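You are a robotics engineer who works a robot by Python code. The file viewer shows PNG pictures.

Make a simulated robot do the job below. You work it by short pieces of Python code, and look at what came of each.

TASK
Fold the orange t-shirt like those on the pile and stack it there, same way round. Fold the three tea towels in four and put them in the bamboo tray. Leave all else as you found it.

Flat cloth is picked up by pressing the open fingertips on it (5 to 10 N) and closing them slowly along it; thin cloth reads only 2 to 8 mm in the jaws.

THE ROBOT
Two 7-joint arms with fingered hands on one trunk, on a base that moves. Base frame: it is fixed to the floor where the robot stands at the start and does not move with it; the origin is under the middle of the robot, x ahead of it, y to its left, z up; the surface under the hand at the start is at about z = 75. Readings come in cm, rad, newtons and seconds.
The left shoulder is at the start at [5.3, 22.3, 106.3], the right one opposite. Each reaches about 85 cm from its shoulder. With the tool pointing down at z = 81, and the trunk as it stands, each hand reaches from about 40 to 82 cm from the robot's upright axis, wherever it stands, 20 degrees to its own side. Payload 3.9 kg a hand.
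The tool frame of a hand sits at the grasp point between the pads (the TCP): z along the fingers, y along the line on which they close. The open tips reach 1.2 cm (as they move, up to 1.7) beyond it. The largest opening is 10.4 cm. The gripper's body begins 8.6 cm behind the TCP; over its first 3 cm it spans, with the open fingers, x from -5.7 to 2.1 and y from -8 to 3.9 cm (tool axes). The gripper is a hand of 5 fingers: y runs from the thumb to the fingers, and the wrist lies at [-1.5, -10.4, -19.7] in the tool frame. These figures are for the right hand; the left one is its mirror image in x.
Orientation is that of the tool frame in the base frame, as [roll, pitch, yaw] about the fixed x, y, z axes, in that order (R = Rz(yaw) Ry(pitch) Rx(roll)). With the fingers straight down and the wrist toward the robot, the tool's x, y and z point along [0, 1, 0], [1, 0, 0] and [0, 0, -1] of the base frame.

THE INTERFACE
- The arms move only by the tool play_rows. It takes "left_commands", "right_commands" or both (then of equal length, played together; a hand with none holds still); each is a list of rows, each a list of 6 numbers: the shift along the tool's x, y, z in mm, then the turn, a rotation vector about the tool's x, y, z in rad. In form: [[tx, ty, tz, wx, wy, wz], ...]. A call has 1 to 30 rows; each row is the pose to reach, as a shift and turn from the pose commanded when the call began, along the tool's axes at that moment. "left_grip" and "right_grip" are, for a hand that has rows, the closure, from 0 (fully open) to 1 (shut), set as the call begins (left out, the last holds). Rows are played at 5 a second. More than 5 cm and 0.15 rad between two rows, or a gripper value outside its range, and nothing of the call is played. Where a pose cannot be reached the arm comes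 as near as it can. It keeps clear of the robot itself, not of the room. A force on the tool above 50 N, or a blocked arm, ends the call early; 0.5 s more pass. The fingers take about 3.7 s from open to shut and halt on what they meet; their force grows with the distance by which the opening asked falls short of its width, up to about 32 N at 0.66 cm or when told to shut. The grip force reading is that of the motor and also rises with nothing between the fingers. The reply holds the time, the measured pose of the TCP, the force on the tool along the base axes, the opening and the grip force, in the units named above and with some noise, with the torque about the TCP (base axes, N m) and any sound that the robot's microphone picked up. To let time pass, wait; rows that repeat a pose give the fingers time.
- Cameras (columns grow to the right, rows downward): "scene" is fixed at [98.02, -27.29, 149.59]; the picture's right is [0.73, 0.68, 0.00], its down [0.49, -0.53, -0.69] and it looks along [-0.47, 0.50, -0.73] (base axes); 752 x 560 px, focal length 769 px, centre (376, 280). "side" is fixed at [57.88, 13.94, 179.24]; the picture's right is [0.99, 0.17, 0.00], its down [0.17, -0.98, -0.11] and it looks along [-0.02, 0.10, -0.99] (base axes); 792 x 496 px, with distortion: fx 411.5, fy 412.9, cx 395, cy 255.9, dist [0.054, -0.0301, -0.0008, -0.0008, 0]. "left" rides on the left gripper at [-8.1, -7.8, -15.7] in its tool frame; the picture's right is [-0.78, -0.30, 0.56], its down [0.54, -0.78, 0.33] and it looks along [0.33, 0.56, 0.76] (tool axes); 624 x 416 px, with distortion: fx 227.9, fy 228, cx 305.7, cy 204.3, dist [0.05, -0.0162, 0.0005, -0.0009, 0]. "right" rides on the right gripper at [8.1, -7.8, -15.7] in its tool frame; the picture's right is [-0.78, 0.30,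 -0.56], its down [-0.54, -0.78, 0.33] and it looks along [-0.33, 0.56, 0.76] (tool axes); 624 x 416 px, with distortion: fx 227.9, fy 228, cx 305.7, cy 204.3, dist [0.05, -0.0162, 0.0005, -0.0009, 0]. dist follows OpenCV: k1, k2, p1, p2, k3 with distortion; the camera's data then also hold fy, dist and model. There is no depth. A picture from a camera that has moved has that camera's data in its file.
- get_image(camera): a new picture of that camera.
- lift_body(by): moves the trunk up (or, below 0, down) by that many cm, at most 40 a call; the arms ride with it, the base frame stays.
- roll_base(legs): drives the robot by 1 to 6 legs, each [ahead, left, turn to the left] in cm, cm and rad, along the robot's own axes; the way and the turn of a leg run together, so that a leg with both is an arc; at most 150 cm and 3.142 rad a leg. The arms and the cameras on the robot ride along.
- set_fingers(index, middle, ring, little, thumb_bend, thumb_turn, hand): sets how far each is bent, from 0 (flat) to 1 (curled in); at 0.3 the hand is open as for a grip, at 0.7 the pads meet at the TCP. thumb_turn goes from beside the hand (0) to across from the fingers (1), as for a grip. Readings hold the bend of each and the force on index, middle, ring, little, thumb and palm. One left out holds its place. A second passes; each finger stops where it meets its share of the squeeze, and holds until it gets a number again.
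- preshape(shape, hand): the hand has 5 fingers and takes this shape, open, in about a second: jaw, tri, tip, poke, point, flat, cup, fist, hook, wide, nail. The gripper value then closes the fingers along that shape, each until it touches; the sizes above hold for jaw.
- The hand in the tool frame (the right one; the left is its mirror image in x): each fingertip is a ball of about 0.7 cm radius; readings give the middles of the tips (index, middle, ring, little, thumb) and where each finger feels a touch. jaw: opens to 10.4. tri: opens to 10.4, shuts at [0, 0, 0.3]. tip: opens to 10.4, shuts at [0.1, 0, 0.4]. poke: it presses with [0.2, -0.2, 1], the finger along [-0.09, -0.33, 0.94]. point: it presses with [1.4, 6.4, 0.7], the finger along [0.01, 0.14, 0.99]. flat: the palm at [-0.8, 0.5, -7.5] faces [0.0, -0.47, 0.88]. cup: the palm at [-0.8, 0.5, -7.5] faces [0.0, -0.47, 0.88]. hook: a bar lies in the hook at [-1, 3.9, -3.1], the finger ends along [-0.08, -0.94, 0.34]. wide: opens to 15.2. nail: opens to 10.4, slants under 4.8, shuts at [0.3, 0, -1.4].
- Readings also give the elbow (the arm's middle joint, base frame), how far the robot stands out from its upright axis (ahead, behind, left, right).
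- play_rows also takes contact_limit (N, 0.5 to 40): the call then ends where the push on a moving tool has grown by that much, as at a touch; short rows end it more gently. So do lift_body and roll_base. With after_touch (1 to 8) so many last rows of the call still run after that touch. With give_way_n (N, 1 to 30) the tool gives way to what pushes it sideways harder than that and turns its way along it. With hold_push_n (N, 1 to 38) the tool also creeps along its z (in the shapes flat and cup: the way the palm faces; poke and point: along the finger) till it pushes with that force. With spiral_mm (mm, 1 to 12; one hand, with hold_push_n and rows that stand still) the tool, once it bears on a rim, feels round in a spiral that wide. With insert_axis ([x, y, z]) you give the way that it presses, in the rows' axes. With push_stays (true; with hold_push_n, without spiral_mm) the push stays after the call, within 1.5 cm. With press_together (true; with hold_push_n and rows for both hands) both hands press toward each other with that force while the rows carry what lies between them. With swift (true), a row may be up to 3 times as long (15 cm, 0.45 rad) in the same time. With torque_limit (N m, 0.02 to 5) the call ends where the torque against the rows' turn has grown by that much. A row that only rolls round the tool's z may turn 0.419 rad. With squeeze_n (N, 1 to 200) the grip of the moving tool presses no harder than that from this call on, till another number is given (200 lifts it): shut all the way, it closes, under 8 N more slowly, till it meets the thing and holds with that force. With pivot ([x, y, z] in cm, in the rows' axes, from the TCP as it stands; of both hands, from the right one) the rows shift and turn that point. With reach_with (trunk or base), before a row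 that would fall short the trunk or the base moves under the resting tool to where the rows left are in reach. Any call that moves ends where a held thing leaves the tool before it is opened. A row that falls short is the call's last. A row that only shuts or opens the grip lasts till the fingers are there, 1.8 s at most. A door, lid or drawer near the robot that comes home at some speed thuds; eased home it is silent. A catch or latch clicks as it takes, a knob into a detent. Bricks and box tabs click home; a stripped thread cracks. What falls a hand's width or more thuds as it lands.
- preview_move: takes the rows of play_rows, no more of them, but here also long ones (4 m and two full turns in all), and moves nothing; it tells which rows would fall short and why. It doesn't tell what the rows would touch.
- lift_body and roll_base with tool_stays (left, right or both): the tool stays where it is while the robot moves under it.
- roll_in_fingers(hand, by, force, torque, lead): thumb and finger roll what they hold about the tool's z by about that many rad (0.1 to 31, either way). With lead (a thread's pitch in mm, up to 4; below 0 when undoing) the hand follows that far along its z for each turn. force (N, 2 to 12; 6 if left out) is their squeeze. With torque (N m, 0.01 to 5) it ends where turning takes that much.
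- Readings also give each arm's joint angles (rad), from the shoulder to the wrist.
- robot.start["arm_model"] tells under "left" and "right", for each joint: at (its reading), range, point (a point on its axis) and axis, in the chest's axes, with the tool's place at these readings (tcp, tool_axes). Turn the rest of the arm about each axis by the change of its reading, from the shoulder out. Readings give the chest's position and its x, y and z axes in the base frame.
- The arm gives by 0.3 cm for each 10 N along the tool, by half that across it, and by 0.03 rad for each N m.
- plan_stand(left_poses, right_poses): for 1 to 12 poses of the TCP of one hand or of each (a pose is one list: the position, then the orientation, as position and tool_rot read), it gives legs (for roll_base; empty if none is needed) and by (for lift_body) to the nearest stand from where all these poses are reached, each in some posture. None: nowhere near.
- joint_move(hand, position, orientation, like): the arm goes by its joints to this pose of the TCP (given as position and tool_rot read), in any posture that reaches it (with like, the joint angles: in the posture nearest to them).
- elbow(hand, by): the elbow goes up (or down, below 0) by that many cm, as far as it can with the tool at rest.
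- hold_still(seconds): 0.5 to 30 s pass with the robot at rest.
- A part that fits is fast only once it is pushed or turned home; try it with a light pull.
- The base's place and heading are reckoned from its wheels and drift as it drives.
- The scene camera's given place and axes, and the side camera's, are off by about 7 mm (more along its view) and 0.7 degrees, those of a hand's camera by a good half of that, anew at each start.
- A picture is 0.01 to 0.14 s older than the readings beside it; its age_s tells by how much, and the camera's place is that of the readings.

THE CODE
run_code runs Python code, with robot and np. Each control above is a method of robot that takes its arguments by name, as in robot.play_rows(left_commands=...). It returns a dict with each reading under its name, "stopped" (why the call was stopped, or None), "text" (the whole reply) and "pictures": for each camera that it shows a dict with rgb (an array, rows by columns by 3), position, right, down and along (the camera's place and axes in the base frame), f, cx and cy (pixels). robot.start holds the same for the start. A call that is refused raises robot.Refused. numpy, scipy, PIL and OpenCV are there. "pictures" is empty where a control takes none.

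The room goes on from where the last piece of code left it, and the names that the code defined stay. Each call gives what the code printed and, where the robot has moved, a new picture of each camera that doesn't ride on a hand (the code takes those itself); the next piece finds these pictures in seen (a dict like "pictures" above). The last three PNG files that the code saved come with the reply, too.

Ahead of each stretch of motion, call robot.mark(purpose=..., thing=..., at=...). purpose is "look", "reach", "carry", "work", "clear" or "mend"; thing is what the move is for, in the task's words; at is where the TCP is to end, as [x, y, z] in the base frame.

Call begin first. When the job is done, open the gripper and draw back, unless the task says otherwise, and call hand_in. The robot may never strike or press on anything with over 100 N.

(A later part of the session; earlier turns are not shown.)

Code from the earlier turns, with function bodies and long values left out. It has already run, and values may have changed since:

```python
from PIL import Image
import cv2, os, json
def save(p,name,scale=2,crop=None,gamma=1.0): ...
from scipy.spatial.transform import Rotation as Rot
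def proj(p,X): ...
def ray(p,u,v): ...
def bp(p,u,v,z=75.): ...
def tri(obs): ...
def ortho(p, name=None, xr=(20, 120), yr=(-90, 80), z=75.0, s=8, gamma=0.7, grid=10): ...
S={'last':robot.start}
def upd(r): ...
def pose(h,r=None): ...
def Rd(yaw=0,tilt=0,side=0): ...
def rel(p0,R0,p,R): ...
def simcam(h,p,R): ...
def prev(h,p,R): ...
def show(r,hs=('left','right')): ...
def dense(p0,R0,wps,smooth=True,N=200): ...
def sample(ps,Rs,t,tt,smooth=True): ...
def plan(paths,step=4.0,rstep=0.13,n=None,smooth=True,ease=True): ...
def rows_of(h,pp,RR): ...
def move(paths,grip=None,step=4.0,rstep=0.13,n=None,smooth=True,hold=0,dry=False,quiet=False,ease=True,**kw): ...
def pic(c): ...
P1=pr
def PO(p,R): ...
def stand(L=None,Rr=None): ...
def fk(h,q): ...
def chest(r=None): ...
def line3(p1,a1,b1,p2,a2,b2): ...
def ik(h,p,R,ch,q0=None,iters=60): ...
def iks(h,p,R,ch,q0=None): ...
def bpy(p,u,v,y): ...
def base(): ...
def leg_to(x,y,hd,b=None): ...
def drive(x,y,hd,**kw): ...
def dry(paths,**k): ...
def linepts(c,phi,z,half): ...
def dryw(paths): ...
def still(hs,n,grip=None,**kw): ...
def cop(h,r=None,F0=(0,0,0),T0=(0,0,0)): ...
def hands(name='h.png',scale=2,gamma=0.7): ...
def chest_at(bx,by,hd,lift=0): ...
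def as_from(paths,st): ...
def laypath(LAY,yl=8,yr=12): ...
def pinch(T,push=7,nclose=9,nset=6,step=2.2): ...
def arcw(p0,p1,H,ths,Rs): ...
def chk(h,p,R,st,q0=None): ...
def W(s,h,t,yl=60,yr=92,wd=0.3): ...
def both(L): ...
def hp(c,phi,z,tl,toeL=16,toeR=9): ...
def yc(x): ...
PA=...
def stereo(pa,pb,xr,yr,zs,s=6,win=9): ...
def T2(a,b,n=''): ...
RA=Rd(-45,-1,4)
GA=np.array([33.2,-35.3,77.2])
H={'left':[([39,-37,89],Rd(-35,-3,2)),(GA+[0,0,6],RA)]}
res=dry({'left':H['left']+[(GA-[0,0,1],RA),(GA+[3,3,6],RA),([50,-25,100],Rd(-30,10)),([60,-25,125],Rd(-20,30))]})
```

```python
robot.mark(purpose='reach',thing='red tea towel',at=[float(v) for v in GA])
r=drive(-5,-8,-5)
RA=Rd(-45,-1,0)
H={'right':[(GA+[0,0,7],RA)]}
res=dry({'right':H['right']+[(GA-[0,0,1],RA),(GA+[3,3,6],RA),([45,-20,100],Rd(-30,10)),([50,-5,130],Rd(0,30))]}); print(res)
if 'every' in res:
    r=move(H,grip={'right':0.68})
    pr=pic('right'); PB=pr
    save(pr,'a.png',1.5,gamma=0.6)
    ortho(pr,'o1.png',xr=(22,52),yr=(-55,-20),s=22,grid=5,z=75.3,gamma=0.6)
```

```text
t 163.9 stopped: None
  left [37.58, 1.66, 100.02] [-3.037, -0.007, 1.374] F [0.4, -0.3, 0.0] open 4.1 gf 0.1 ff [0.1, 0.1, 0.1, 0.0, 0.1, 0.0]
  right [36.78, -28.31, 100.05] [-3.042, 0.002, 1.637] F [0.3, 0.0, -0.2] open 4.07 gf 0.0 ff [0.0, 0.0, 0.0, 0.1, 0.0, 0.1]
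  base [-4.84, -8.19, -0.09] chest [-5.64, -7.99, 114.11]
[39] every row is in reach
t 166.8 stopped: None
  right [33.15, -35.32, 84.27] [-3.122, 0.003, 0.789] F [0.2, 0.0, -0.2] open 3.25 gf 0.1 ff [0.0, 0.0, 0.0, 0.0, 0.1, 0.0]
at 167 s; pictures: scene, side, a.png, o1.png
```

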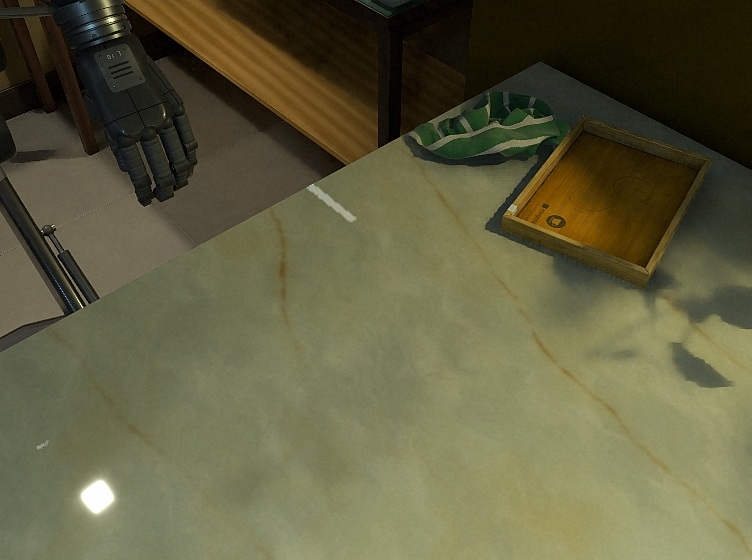

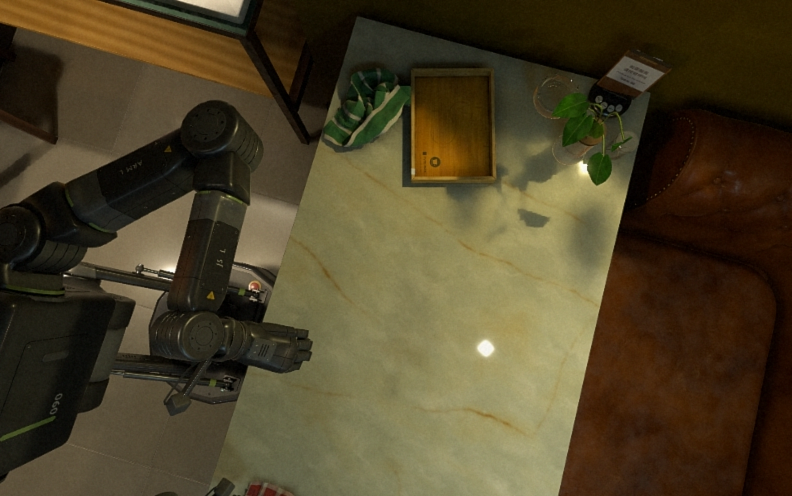

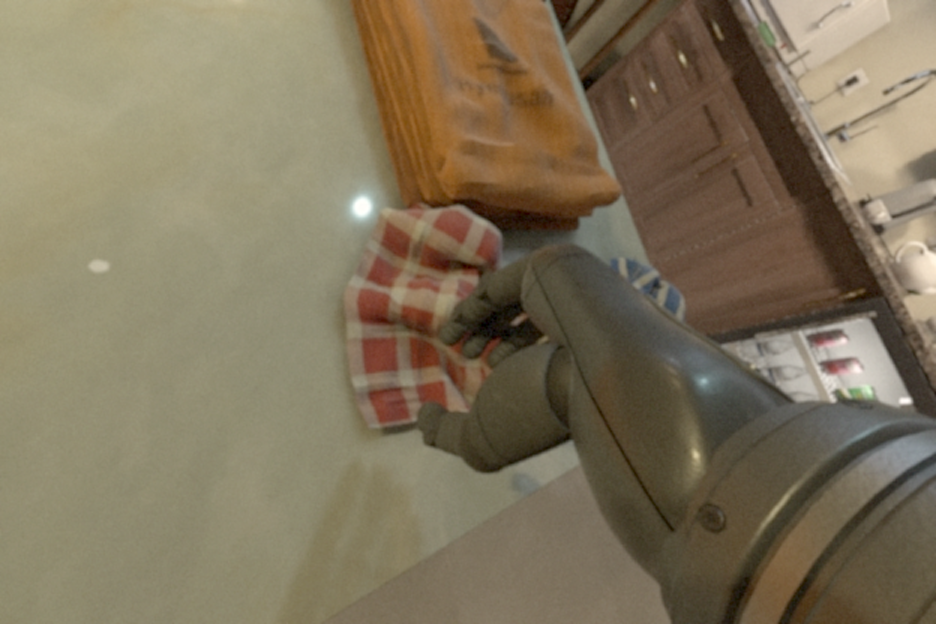

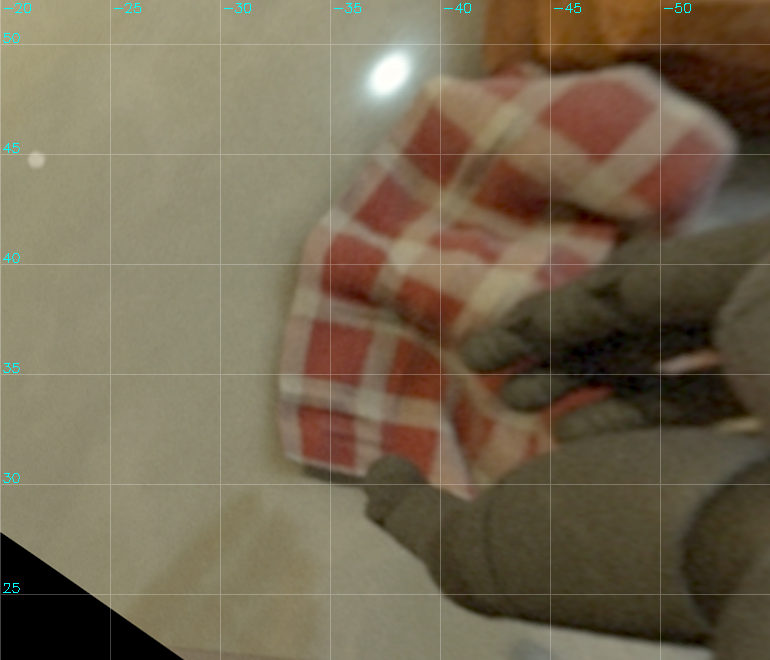

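```python
r=pinch({'right':([33.3,-35.1,77.2],RA)},push=6,nclose=8,nset=6)
p,_=pose('right')
robot.mark(purpose='work',thing='red tea towel',at=[55,-8,133])
U={'right':[(p+[0,0.5,5],RA),([36,-30,95],Rd(-40,3))]}
r=move(U,step=3)
pr=pic('right'); save(pr,'a.png',1.5,gamma=0.6)
```

```text
t 169.8 stopped: None
  right [33.35, -35.09, 76.2] [-3.133, -0.007, 0.78] F [0.6, -0.5, 6.7] open 3.5 gf 0.0 ff [0.1, 0.1, 0.0, 0.1, 0.0, 0.1]
  cop right [-0.8 -1.1  0. ]
t 173.1 stopped: None
  right [33.33, -35.07, 76.35] [-3.131, -0.005, 0.78] F [-1.0, -0.2, 6.3] open 0.0 gf 32.5 ff [0.1, 0.1, 0.0, 0.1, 0.1, 0.1]
t 175.2 stopped: None
  right [36.02, -30.07, 94.71] [3.095, 0.002, 0.878] F [0.0, -0.2, -0.3] open 0.0 gf 31.9 ff [0.0, 0.0, 0.1, 0.0, 0.0, 0.1]
at 175 s; pictures: scene, side, a.png
```

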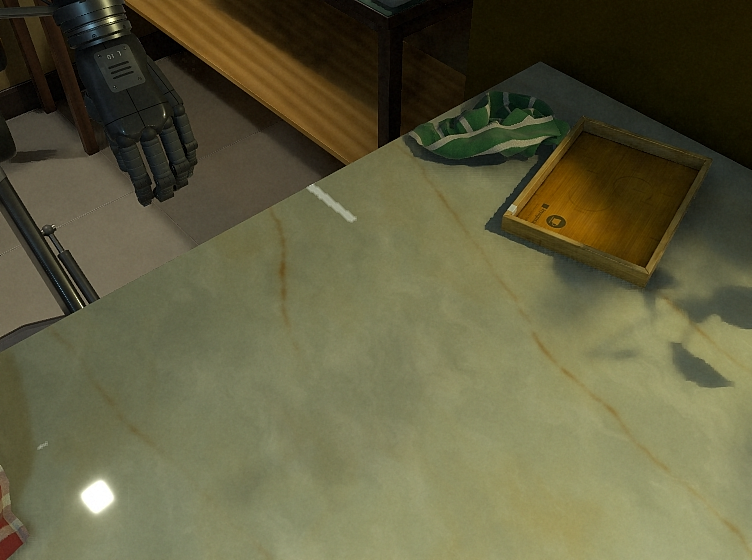

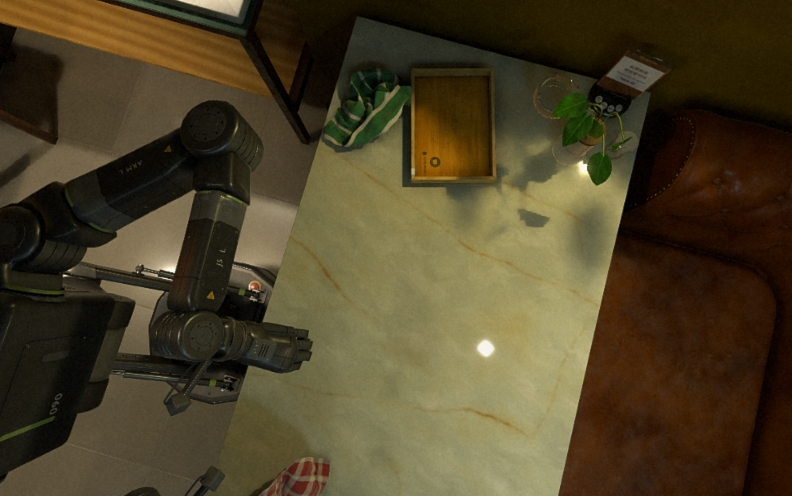

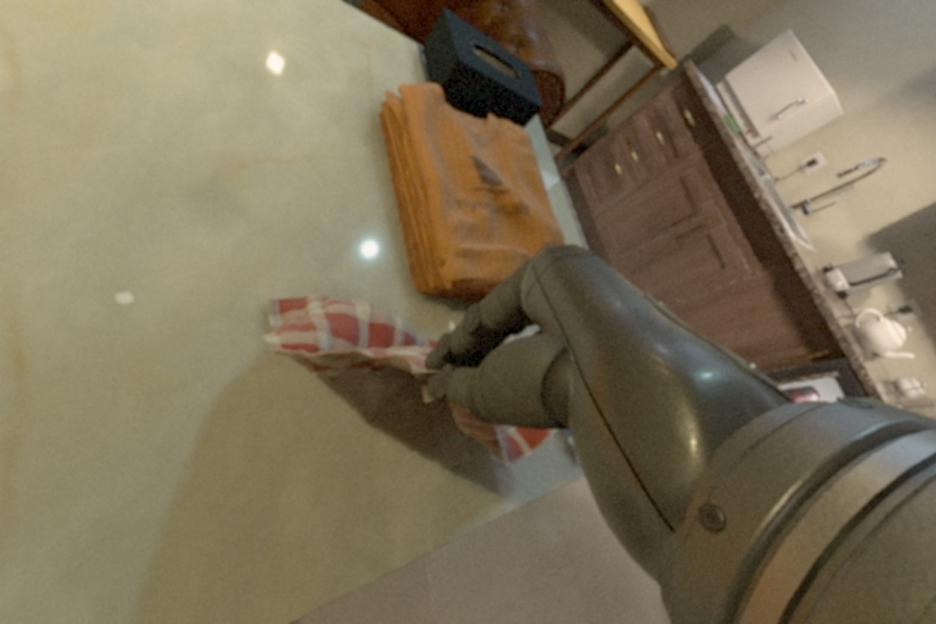

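```python
U={'right':[([46,-20,113],Rd(-25,15)),([56,-2,131],Rd(0,30))],'left':[([46,16,100],Rd(-10,0,-35)),([52,24,100],Rd(-5,0,-70))]}
res=dry(U); print(res)
if 'every' in res:
    r=move(U,grip={'left':0.35},step=3.2)
    pl=pic('left'); pr=pic('right')
    save(np.hstack([pl['rgb'],pr['rgb']]),'h.png',1.25,gamma=0.6)
```

```text
[15] every row is in reach
t 180.8 stopped: None
  right [55.98, -2.08, 131.03] [2.616, -0.004, 1.563] F [-0.3, -0.2, -0.8] open 0.0 gf 31.8 ff [0.1, 0.0, 0.0, 0.0, 0.0, 0.1]
  left [51.9, 24.01, 99.99] [3.132, 1.222, 1.479] F [1.9, -0.9, -1.8] open 6.63 gf 0.0 ff [0.1, 0.0, 0.1, 0.0, 0.0, 0.1]
at 181 s; pictures: scene, side, h.png
```

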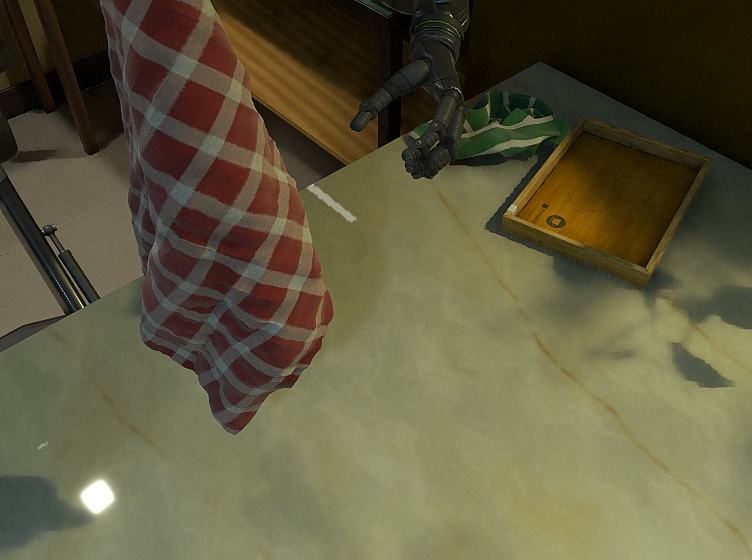

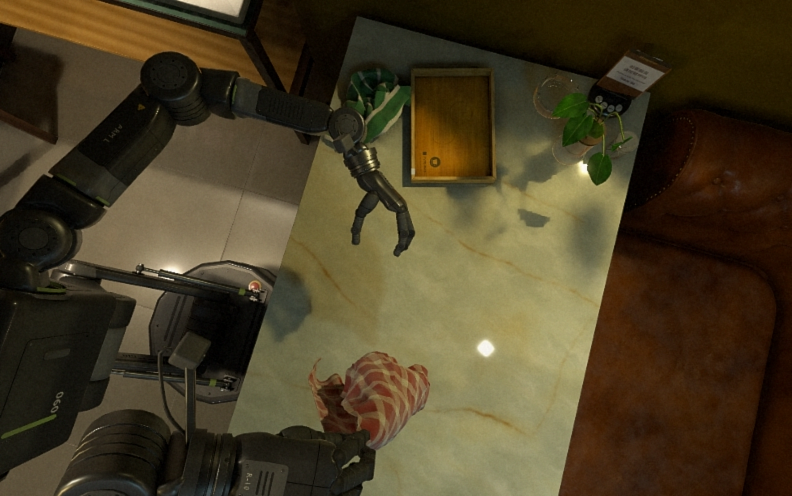

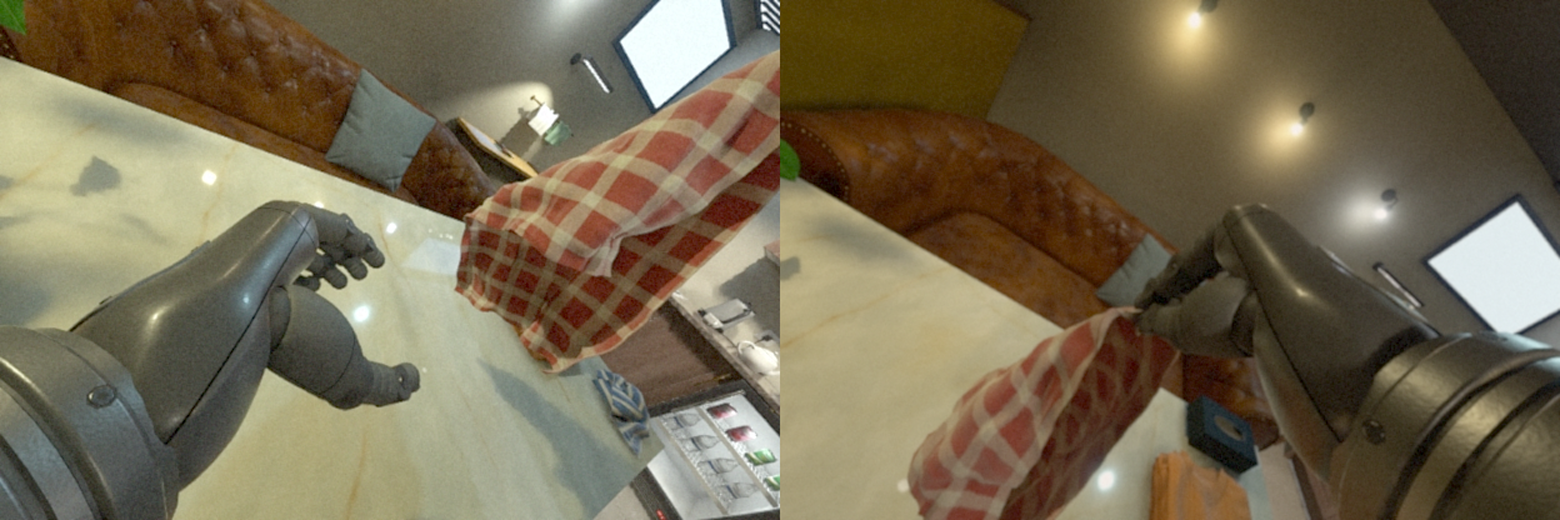

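```python
def snap():
    return {c:pic(c) for c in ['scene','side','left','right']}
def zoom(p,crop,scale,gamma=0.6,tick=20):
    a=p['rgb'][crop[1]:crop[3],crop[0]:crop[2]]
    a=(255*(a/255.)**gamma).astype(np.uint8); a=cv2.resize(a,None,fx=scale,fy=scale,interpolation=cv2.INTER_CUBIC)
    for u in range((crop[0]//tick+1)*tick,crop[2],tick):
        x=int((u-crop[0]+0.5)*scale); cv2.line(a,(x,0),(x,6),(0,255,255),1); cv2.putText(a,str(u),(x-12,18),0,0.38,(0,255,255),1)
    for v in range((crop[1]//tick+1)*tick,crop[3],tick):
        y=int((v-crop[1]+0.5)*scale); cv2.line(a,(0,y),(6,y),(0,255,255),1); cv2.putText(a,str(v),(8,y+4),0,0.38,(0,255,255),1)
    return a
def sheet(ims,name='z.png'):
    H=max(i.shape[0] for i in ims)
    Image.fromarray(np.hstack([np.pad(i,((0,H-i.shape[0]),(0,4),(0,0))) for i in ims])).save(name)
K=snap()
sheet([zoom(K['left'],(355,90,624,310),3),zoom(K['side'],(295,340,440,455),5)])
```

```text
at 184 s; pictures: z.png
```

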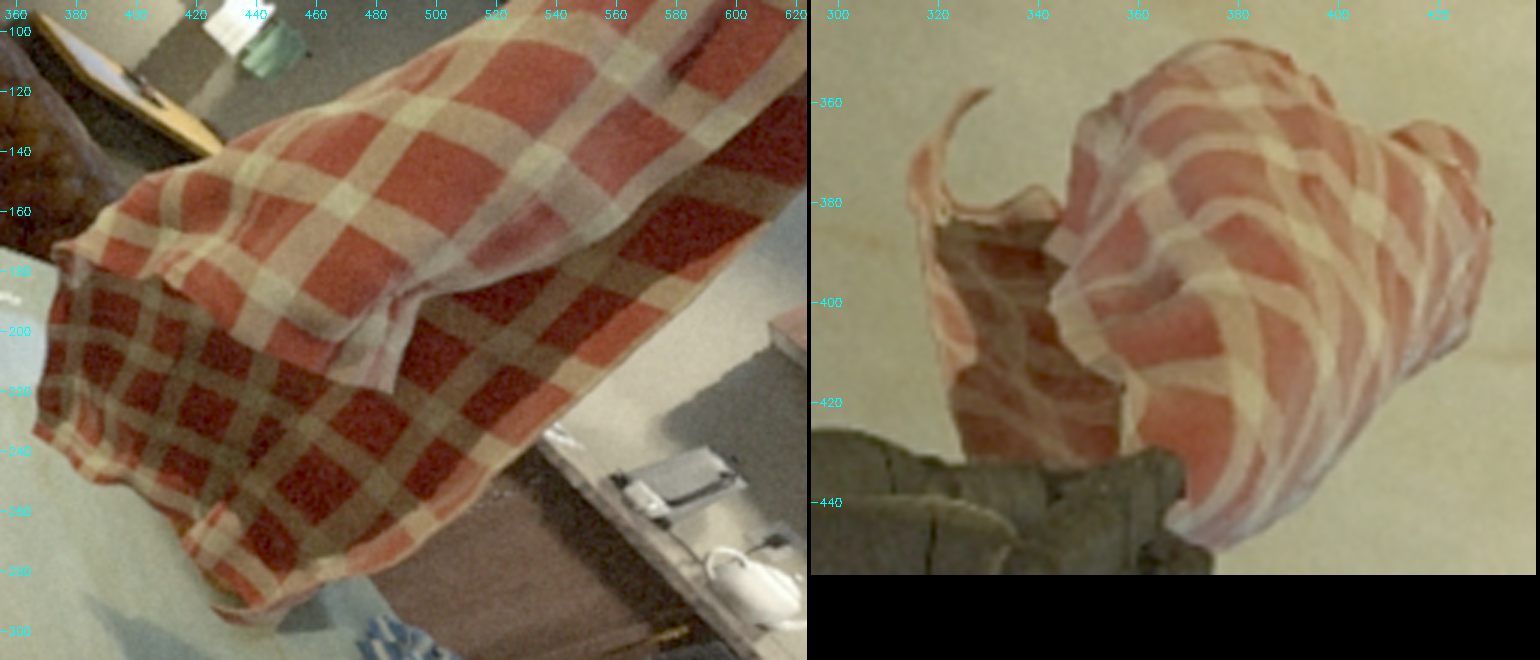

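```python
Bc=T2((K['left'],485.5,220.5),(K['side'],341.3,389),'B')
Dc=T2((K['left'],425,292),(K['side'],330,357.5),'D')
Cc=T2((K['left'],366,233),(K['scene'],234,434),'C')
T2((K['left'],495,188),(K['side'],347,391),'edge kink')
T2((K['left'],463,216),(K['side'],347,378),'BC1')
T2((K['left'],409,182),(K['side'],356,358),'BC2')
T2((K['left'],560,165),(K['side'],343,401),'AB1')
pA,_=pose('right'); print(np.linalg.norm(Bc-pA),np.linalg.norm(Dc-pA),np.linalg.norm(Cc-pA))
Zm,Cm=stereo(K['left'],K['side'],(44,64),(-5,12),np.arange(90,120,0.5))
sheet([zoom(K['scene'],(90,0,350,450),1.6),zoom(K['right'],(80,230,340,416),3.5)])
```

```text
B [ 51.   -2.6 106.7] [array([-3.1, -2.5]), array([-2.8,  0.1])]
D [46.4  0.4 95. ] [array([-3.2, -3.7]), array([-3.1, -0.1])]
C [61.3 -7.5 86.8] [array([-0.7, -0.4]), array([-1.7, -0.6])]
edge kink [ 52.9  -1.7 110.3] [array([1.8, 1.2]), array([ 1.5, -0.1])]
BC1 [ 52.   -0.8 105.5] [array([0.7, 0.5]), array([ 0.6, -0. ])]
BC2 [ 55.6   4.1 104.9] [array([19.2, 14.4]), array([17., -5.])]
AB1 [ 52.2  -2.1 116. ] [array([-5.6, -3.3]), array([-4.2,  0.1])]
24.81317978669087 37.388100681554675 44.90940121787486
at 184 s; pictures: z.png
```

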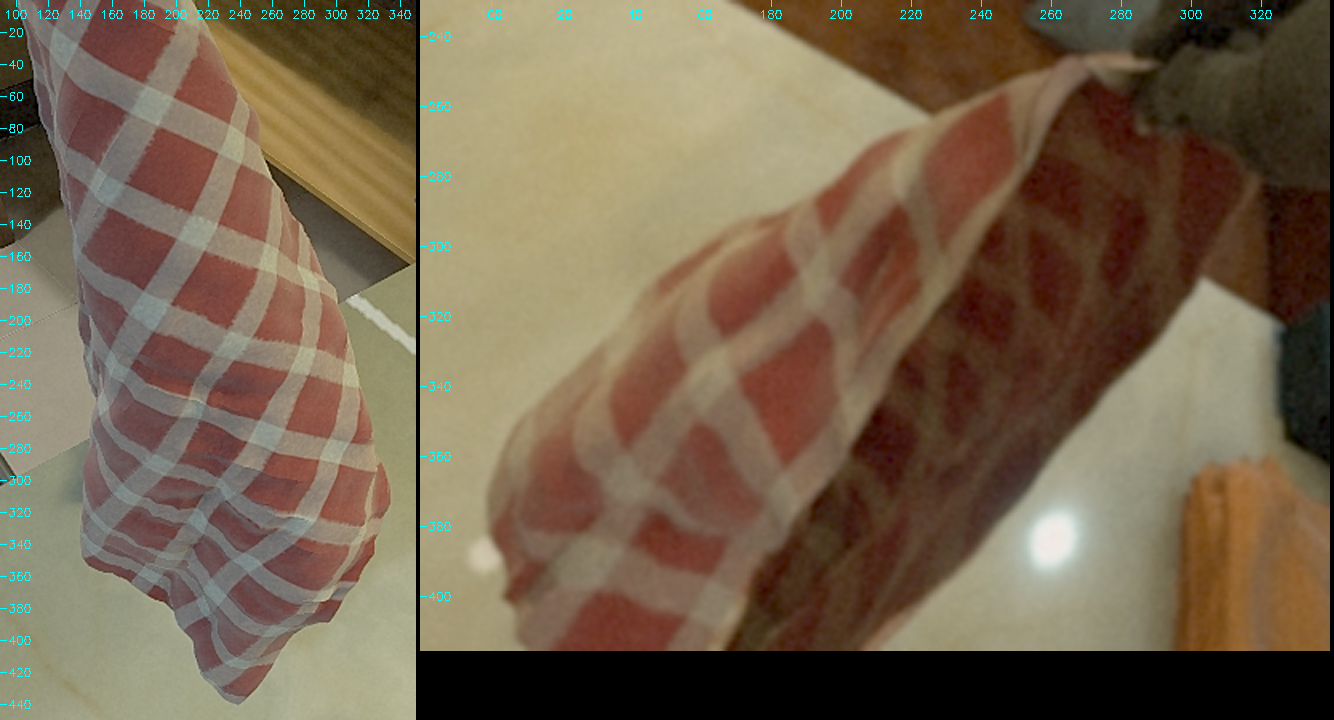

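```python
RG=Rd(-10,0,-78); zt=RG.apply([0,0,1])
GD=np.array([45.6,-1.0,96.0])
H={'left':[(GD-zt*8,RG)]}
res=dry({'left':H['left']+[(GD,RG)]}); print(res)
if 'every' in res:
    robot.mark(purpose='reach',thing='red tea towel',at=[float(v) for v in GD])
    r=move(H,grip={'left':0.5},step=3)
    K2=snap(); print(proj(K2['left'],Dc))
    sheet([zoom(K2['left'],(270,110,560,350),3),zoom(K2['side'],(290,290,400,420),5)])
```

```text
[8] every row is in reach
t 186.6 stopped: None
  left [46.81, 6.69, 97.76] [-3.124, 1.365, 1.406] F [1.9, -0.9, -2.3] open 5.15 gf 0.1 ff [0.1, 0.0, 0.0, 0.0, 0.0, 0.0]
[327.95690625 258.53541437]
at 187 s; pictures: scene, side, z.png
```

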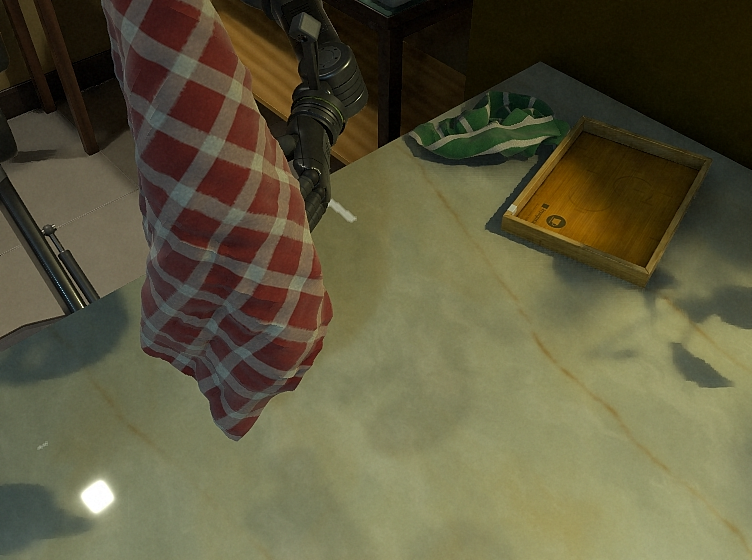

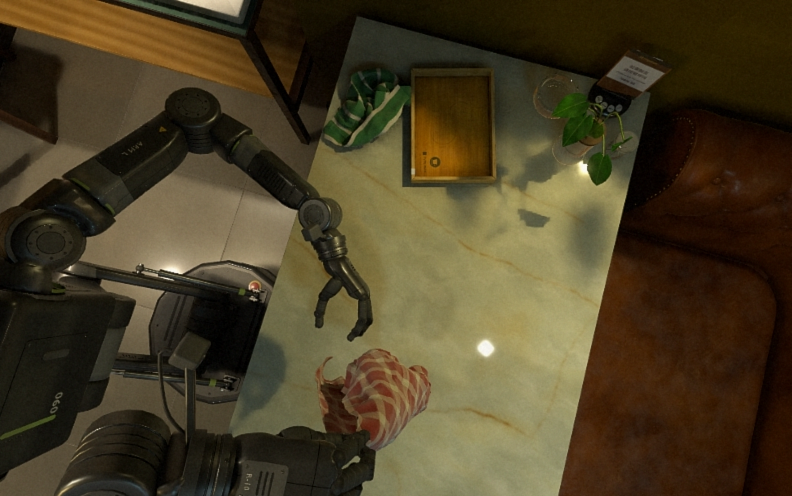

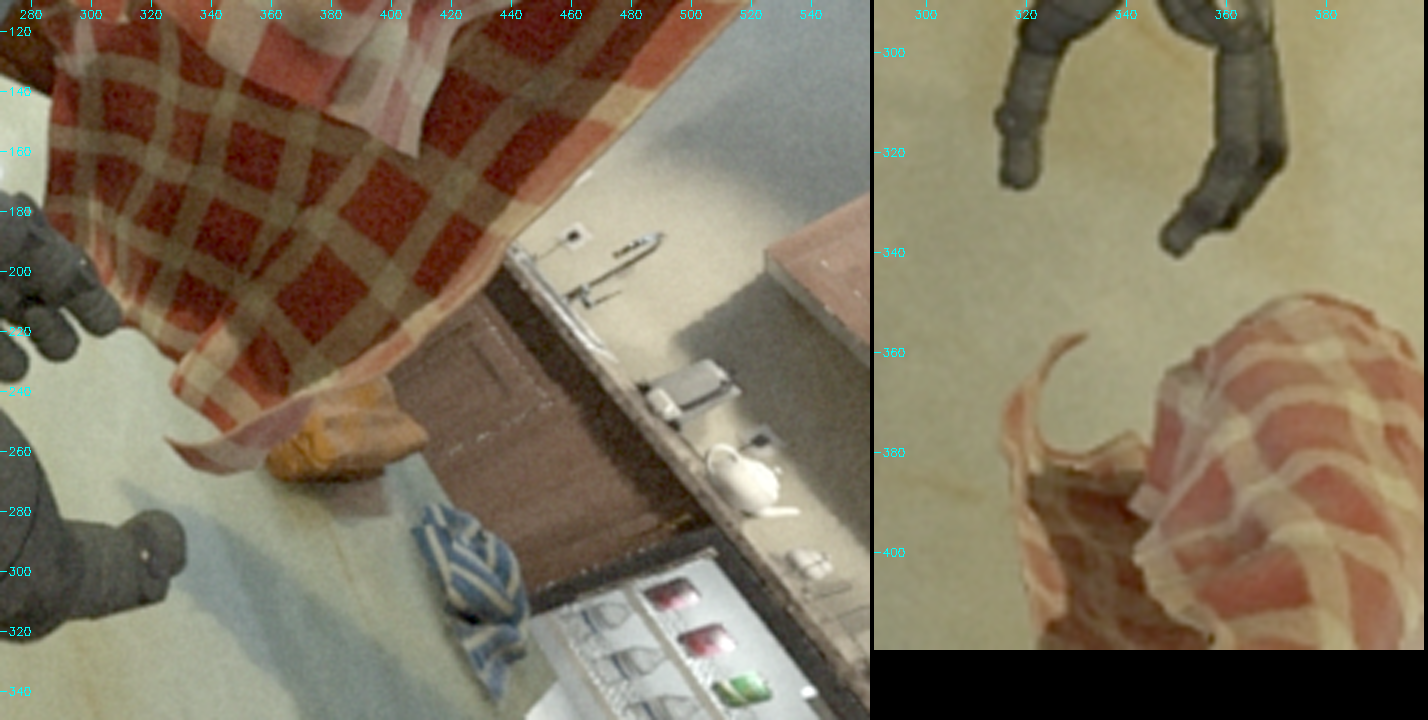

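```python
def tips(h):
    p,R=pose(h); return p+R.apply(np.array(S['last'][h+'_fingertips']))
tp=tips('left')
o1=tp[4]-bp(K2['side'],318.5,323.5,tp[4][2]); o2=tp[0]-bp(K2['side'],350,337,tp[0][2]); print(o1,o2)
OFF=(o1+o2)/2
def shifted(p,off=None):
    q=dict(p); q['position']=p['position']+(OFF if off is None else off); return q
sdc=shifted(K2['side'])
Dc=T2((K2['left'],324.5,255.5),(sdc,332,356.5),'D')
T2((K2['left'],324.5,255.5),(K['left'],425,292),'D(left only)')
T2((K2['left'],343,263),(sdc,324,362),'D+2')
T2((K2['left'],374,243),(sdc,316,373),'edge')
```

```text
[-0.49229902  0.15208503  0.        ] [-0.54840484  0.23058936  0.        ]
D [46.8  0.9 95.1] [array([-0.3, -0.3]), array([-0.2,  0.1])]
D(left only) [45.8  4.3 97.2] [array([-0.9,  1.9]), array([ 0.6, -1.3])]
D+2 [45.4 -0.3 95.9] [array([-1.2, -1.2]), array([-0.9,  0.2])]
edge [45.3 -1.7 99.7] [array([1.8, 1.7]), array([ 1.3, -0.1])]
at 187 s; pictures: none, as the robot has not moved
```

```python
GD=np.array([45.5,-1.3,96.0])
r=move({'left':[(GD,RG)]},step=2,grip={'left':0.58})
r=still(['left'],9,grip=1)
K3=snap()
sheet([zoom(K3['left'],(230,130,450,330),3),zoom(K3['side'],(290,310,400,420),5)])
```

```text
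t 188.0 stopped: None
  left [45.54, -1.24, 95.99] [-3.142, 1.358, 1.396] F [2.0, -1.0, -1.9] open 4.29 gf 0.1 ff [0.0, 0.1, 0.0, 0.1, 0.1, 0.1]
t 191.8 stopped: None
  left [45.58, -1.22, 95.96] [-3.142, 1.358, 1.396] F [1.9, -0.7, -1.9] open 0.0 gf 31.9 ff [0.0, 0.0, 0.0, 0.1, 0.0, 0.1]
at 192 s; pictures: scene, side, z.png
```

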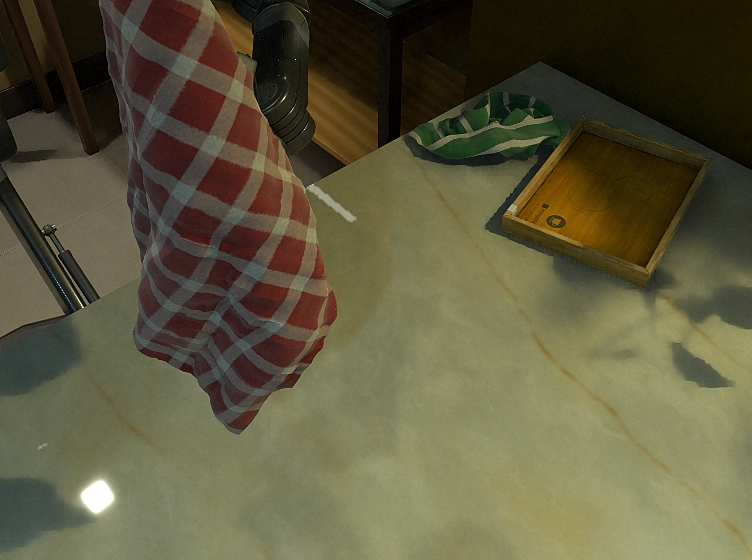

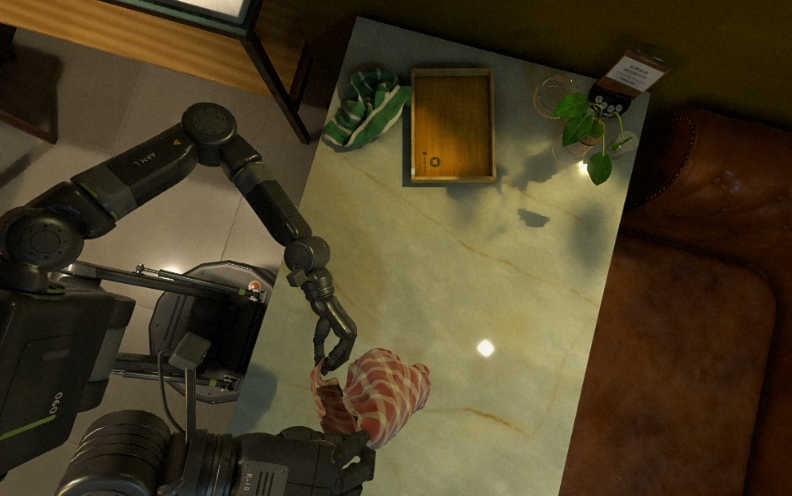

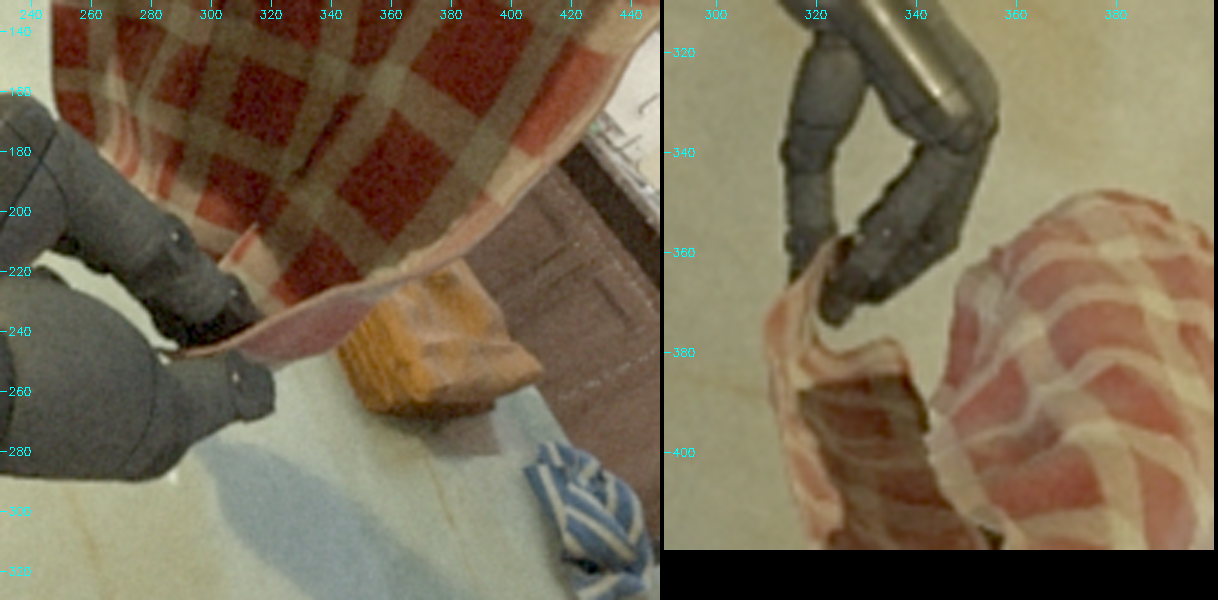

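```python
pL,_=pose('left');pR,_=pose('right'); print(np.linalg.norm(pL-pR))
def span(c,el,az,L):
    d=L/2*np.array([np.cos(np.radians(el))*np.cos(np.radians(az)),np.cos(np.radians(el))*np.sin(np.radians(az)),np.sin(np.radians(el))])
    return np.array(c)+d,np.array(c)-d
U={'left':[],'right':[]}
for c,el,az,L,RL_,RR_ in [((50,0,113),-62,115,35.5,Rd(-10,3,-62),Rd(-15,24)),((50,0,112),-35,95,35.5,Rd(-8,8,-38),Rd(-38,14,5)),((50,0,110),0,86,36.5,Rd(-5,12,-5),Rd(-65,5,12))]:
    l,rr=span(c,el,az,L); U['left'].append((l,RL_)); U['right'].append((rr,RR_))
res=dry(U,step=3); print(res)
if 'every' in res:
    robot.mark(purpose='work',thing='red tea towel',at=[float(v) for v in U['left'][-1][0]])
    r=move(U,step=3)
    K=snap()
    save(np.hstack([K['left']['rgb'],K['right']['rgb']]),'h.png',1.25,gamma=0.6)
```

```text
36.587940636226044
[13] every row is in reach
t 195.0 stopped: None
  left [51.25, 18.19, 109.99] [2.93, 0.087, 1.47] F [0.9, -0.3, 0.4] open 0.0 gf 32.0 ff [0.0, 0.0, 0.0, 0.1, 0.0, 0.0]
  right [48.7, -18.31, 110.02] [3.053, -0.202, 0.456] F [0.1, 0.3, 0.2] open 0.0 gf 31.8 ff [0.0, 0.1, 0.1, 0.1, 0.0, 0.1]
at 196 s; pictures: scene, side, h.png
```

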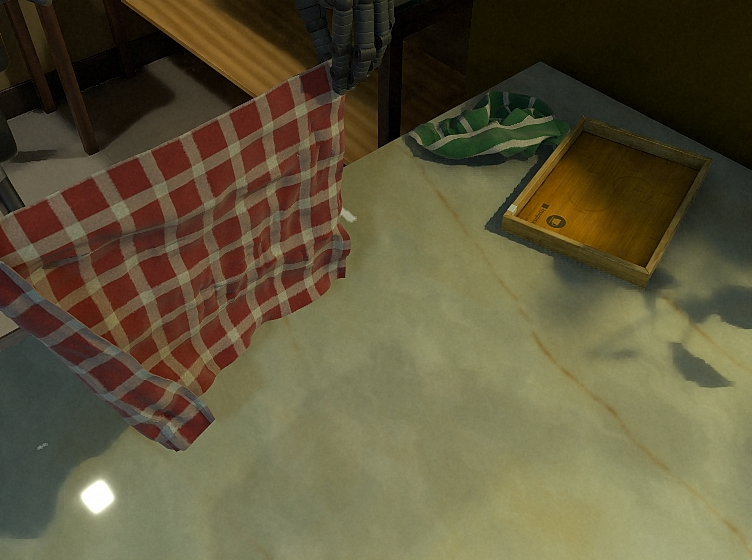

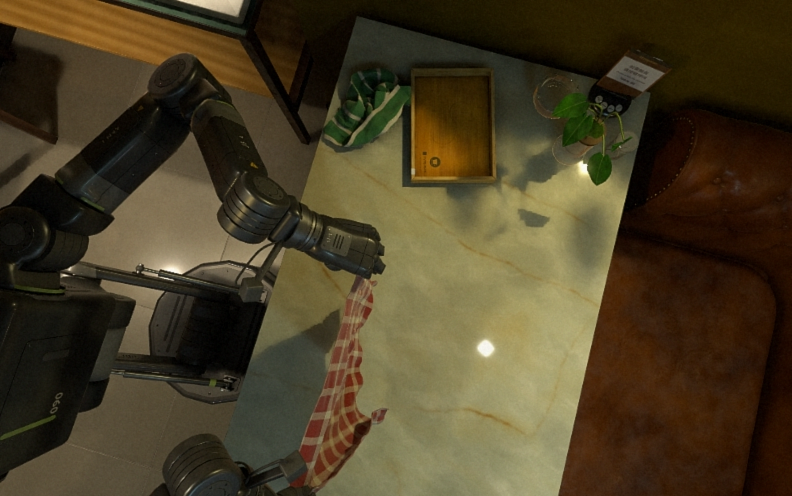

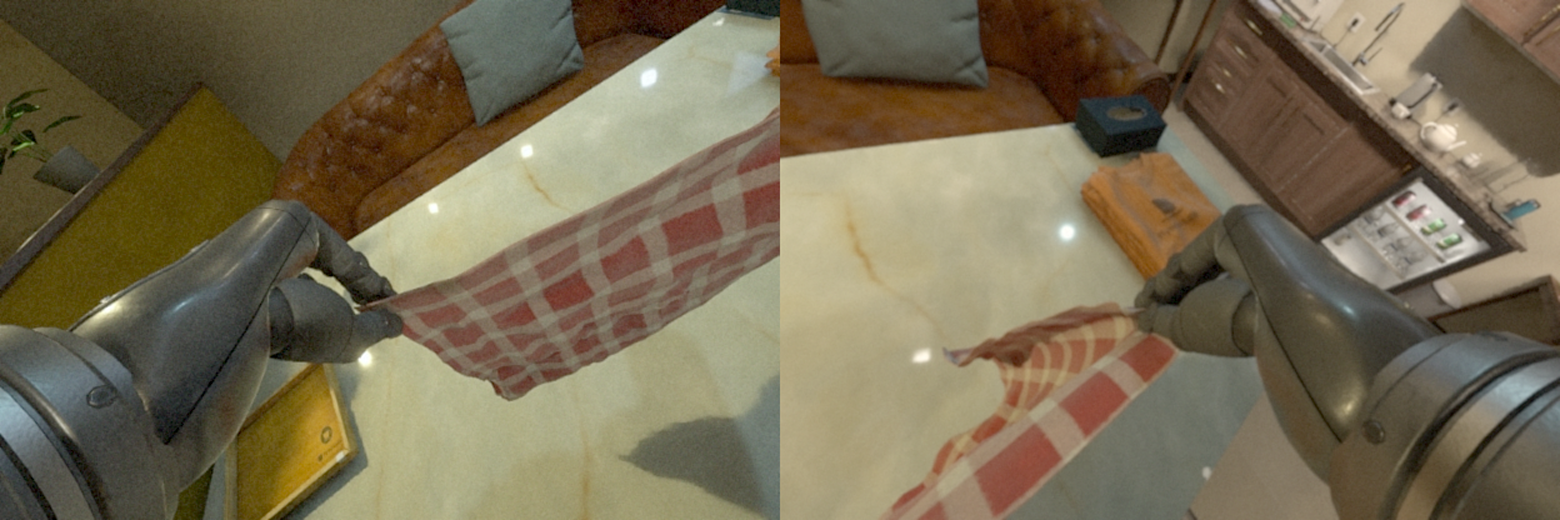

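```python
print([l for l in S['last']['text'].split('\n') if 'allow' in l or 'angles' in l])
q0=np.array(S['last']['right_joint angles']); ch=chest()
def RzT(a): return Rot.from_euler('z',a,degrees=True)
for lean,az in [(25,0),(40,0),(30,-35),(45,-35),(35,-70)]:
    s=''
    for tw in [90,115,140,160]:
        R=Rd(az,0,lean)*RzT(tw+az)
        m=[]
        for p in [(49,-18.3,108),(38,-17,103),(58,-19,86),(44,-17.5,77.5)]:
            o=ik('right',p,R,ch,q0,iters=40); m.append(o['margin'] if o['err']<0.5 else -o['err'])
        s+=f' | tw{tw} '+' '.join(f'{v:.2f}' for v in m)+f" j{o['j']}"
    print(lean,az,s)
print((Rd(0,0,0)*RzT(65)).as_euler('xyz'),Rd(-65).as_euler('xyz'))
```

```text
['left_joint angles: [1.529, 1.147, -0.998, 1.897, 1.171, -1.332, 0.733]', 'right_joint angles: [2.128, 0.171, -1.772, 1.482, 1.375, -1.852, 2.271]', "left joints allow a turn about the tool's z of: [3.142, -2.793]", "right joints allow a turn about the tool's z of: [1.396, -3.84]"]
25 0  | tw90 0.39 0.37 0.35 0.35 j7 | tw115 0.14 0.20 -4.04 0.20 j7 | tw140 -10.28 0.02 -8.30 0.08 j7 | tw160 -11.28 -8.06 -10.88 -2.16 j7
40 0  | tw90 0.46 0.37 0.50 0.46 j7 | tw115 0.26 0.28 -3.18 0.34 j7 | tw140 -2.06 0.04 -7.68 0.28 j7 | tw160 -14.51 -5.09 -10.38 0.12 j7
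30 -35  | tw90 0.36 0.04 0.45 0.27 j7 | tw115 0.23 0.04 0.35 0.02 j7 | tw140 0.02 -0.63 -0.64 -5.06 j3 | tw160 -3.31 -8.59 -3.30 -7.65 j3
45 -35  | tw90 0.20 -5.06 0.39 0.40 j6 | tw115 0.17 0.02 0.24 0.22 j6 | tw140 0.03 0.02 0.18 -7.58 j7 | tw160 -1.80 -5.20 0.13 -0.50 j7
35 -70  | tw90 0.02 -13.37 0.33 0.09 j6 | tw115 -1.81 -6.16 0.12 -0.75 j6 | tw140 -7.36 -12.84 -4.07 -4.55 j6 | tw160 -15.40 -19.18 -8.63 -18.04 j6
[3.14159265 0.         0.43633231] [3.14159265 0.         0.43633231]
at 196 s; pictures: none, as the robot has not moved
```

```python
def RT(az,lean,tw): return Rd(az,0,lean)*RzT(tw+az)
half=18.6
def tp_(x,z,RL_,RR_,phi=86):
    l,rr=linepts((x,-(x-50)*0.07),phi,z,half); return (l,RL_),(rr,RR_)
for az,lean,tw in [(-20,35,125),(-20,35,115),(-30,40,125),(-10,38,115),(-25,32,105)]:
    R_=RT(az,lean,tw)
    U=both([tp_(41,106,Rd(-5,0,-5),R_),tp_(42,101,Rd(-5,-5,-5),R_),tp_(56,88,Rd(-5,-12,-5),R_),tp_(68,79,Rd(-5,-15,-5),R_),tp_(58,87,Rd(-5,5,-5),R_),tp_(47,78,Rd(-5,25,-5),R_)])
    print(az,lean,tw,dry(U)[:170])
```

```text
-20 35 125 [41] left hand would fall short: row 21, 22 (row 21: the arm is stretched; short by 2.7 cm and 0.017 rad; another posture of the arm reaches the last pose; with reach_wit
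-20 35 115 [39] left hand would fall short: row 20, 21 (row 20: the arm is stretched; short by 0.7 cm and 0.0 rad; another posture of the arm reaches the last pose; with reach_with 
-30 40 125 [41] left hand would fall short: row 21, 22 (row 21: the arm is stretched; short by 2.7 cm and 0.017 rad; another posture of the arm reaches the last pose; with reach_wit
-10 38 115 [40] left hand would fall short: row 20, 21, 22 (row 20: the arm is stretched; short by 1.2 cm and 0.0 rad; another posture of the arm reaches the last pose; with reach_w
-25 32 105 [37] left hand would fall short: row 20, 21 (row 20: the arm is stretched; short by 2.6 cm and 0.017 rad; another posture of the arm reaches the last pose; with reach_wit
at 198 s; pictures: scene, side
```

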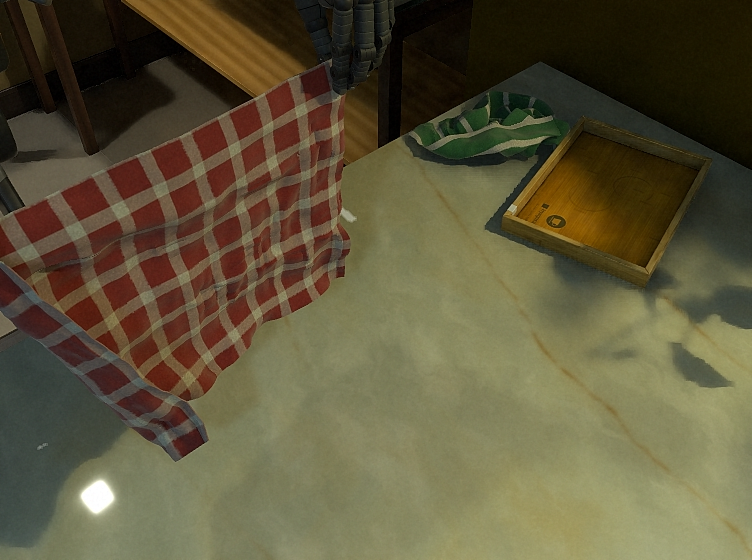

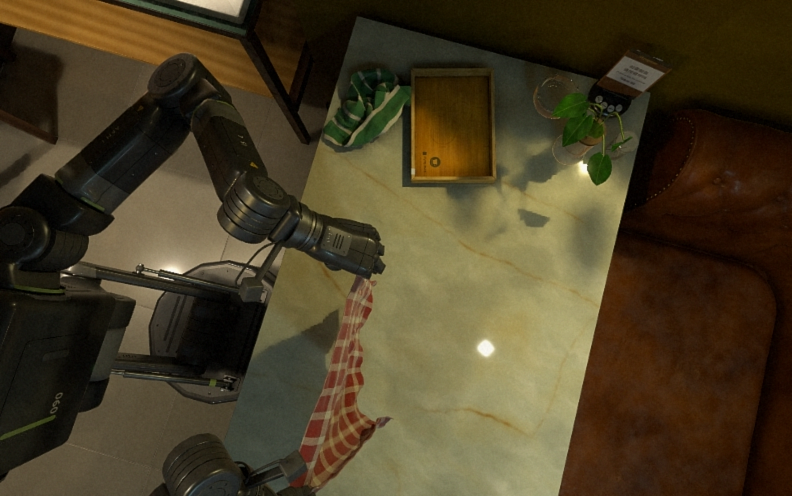

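```python
for az,lean,tw in [(-20,35,130),(-20,35,122),(-20,35,112)]:
    R_=RT(az,lean,tw)
    L_=[tp_(38,105,Rd(-5,0,-5),R_),tp_(38,101,Rd(-5,-3,-5),R_),tp_(50,89,Rd(-5,-8,-5),R_),tp_(62,80,Rd(-5,-8,-5),R_),tp_(53,87,Rd(-5,5,-5),R_),tp_(41,78,Rd(-5,22,-5),R_)]
    res=dry(both(L_)); print(tw,res[:600])
    if 'every' in res: break
if 'every' in res:
    r=move(both(L_[:1]),step=2.5,rstep=0.11)
    K=snap()
    save(np.hstack([K['left']['rgb'],K['right']['rgb']]),'h.png',1.25,gamma=0.6)
```

```text
130 [41] right hand would fall short: row 21, 22, 23 (row 21: the arm is stretched; short by 4.3 cm and 0.0 rad; another posture of the arm reaches the last pose; with reach_with the robot looks for a place from which the rows are in reach)
122 [39] right hand would fall short: row 20, 21, 22 (row 20: the arm is stretched; short by 0.6 cm and 0.0 rad; another posture of the arm reaches the last pose; with reach_with the robot looks for a place from which the rows are in reach)
112 [38] right hand would fall short: row 21 (row 21: the arm is stretched; short by 0.8 cm and 0.0 rad; another posture of the arm reaches the last pose; with reach_with the robot looks for a place from which the rows are in reach)
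at 198 s; pictures: scene, side
```

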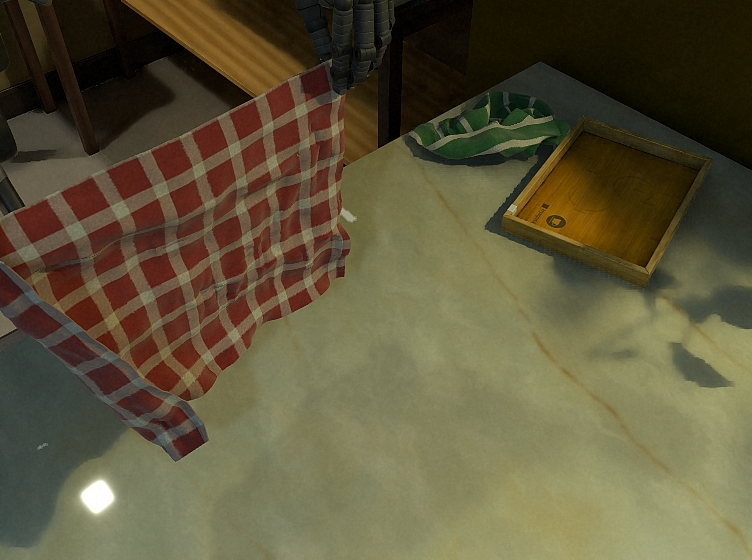

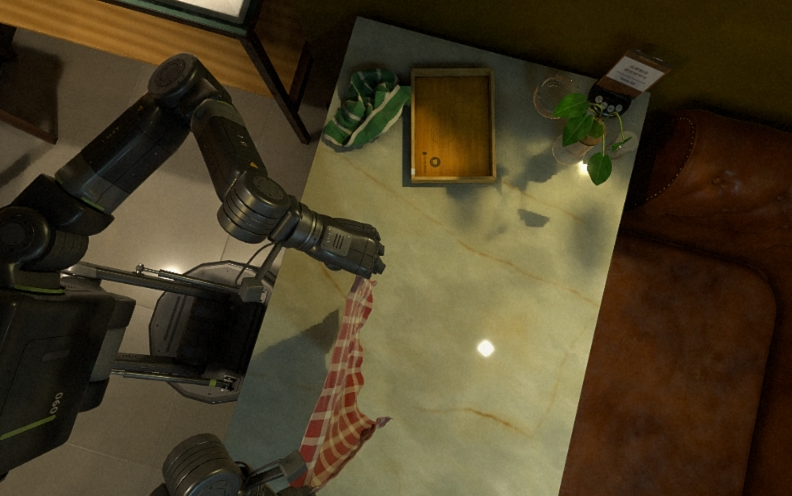

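```python
R_=RT(-20,35,130)
L_=[tp_(36,105,Rd(-5,0,-5),R_),tp_(36,101,Rd(-5,-3,-5),R_),tp_(47,90,Rd(-5,-8,-5),R_),tp_(58,83,Rd(-5,-8,-5),R_),tp_(50,87,Rd(-5,5,-5),R_),tp_(39,78,Rd(-5,22,-5),R_)]
res=dry(both(L_)); print(res[:600])
if 'every' in res:
    r=move(both(L_[:1]),step=2.5,rstep=0.11)
    K=snap()
    save(np.hstack([K['left']['rgb'],K['right']['rgb']]),'h.png',1.25,gamma=0.6)
```

```text
[37] every row is in reach
t 201.4 stopped: None
  left [37.2, 19.59, 104.98] [-3.138, 0.087, 1.484] F [0.8, -0.3, 0.2] open 0.0 gf 32.1 ff [0.0, 0.1, 0.0, 0.0, 0.0, 0.1]
  right [34.72, -17.6, 105.0] [-2.559, 0.189, -0.636] F [0.1, 0.2, 0.0] open 0.0 gf 32.1 ff [0.0, 0.0, 0.0, 0.1, 0.0, 0.0]
at 202 s; pictures: scene, side, h.png
```

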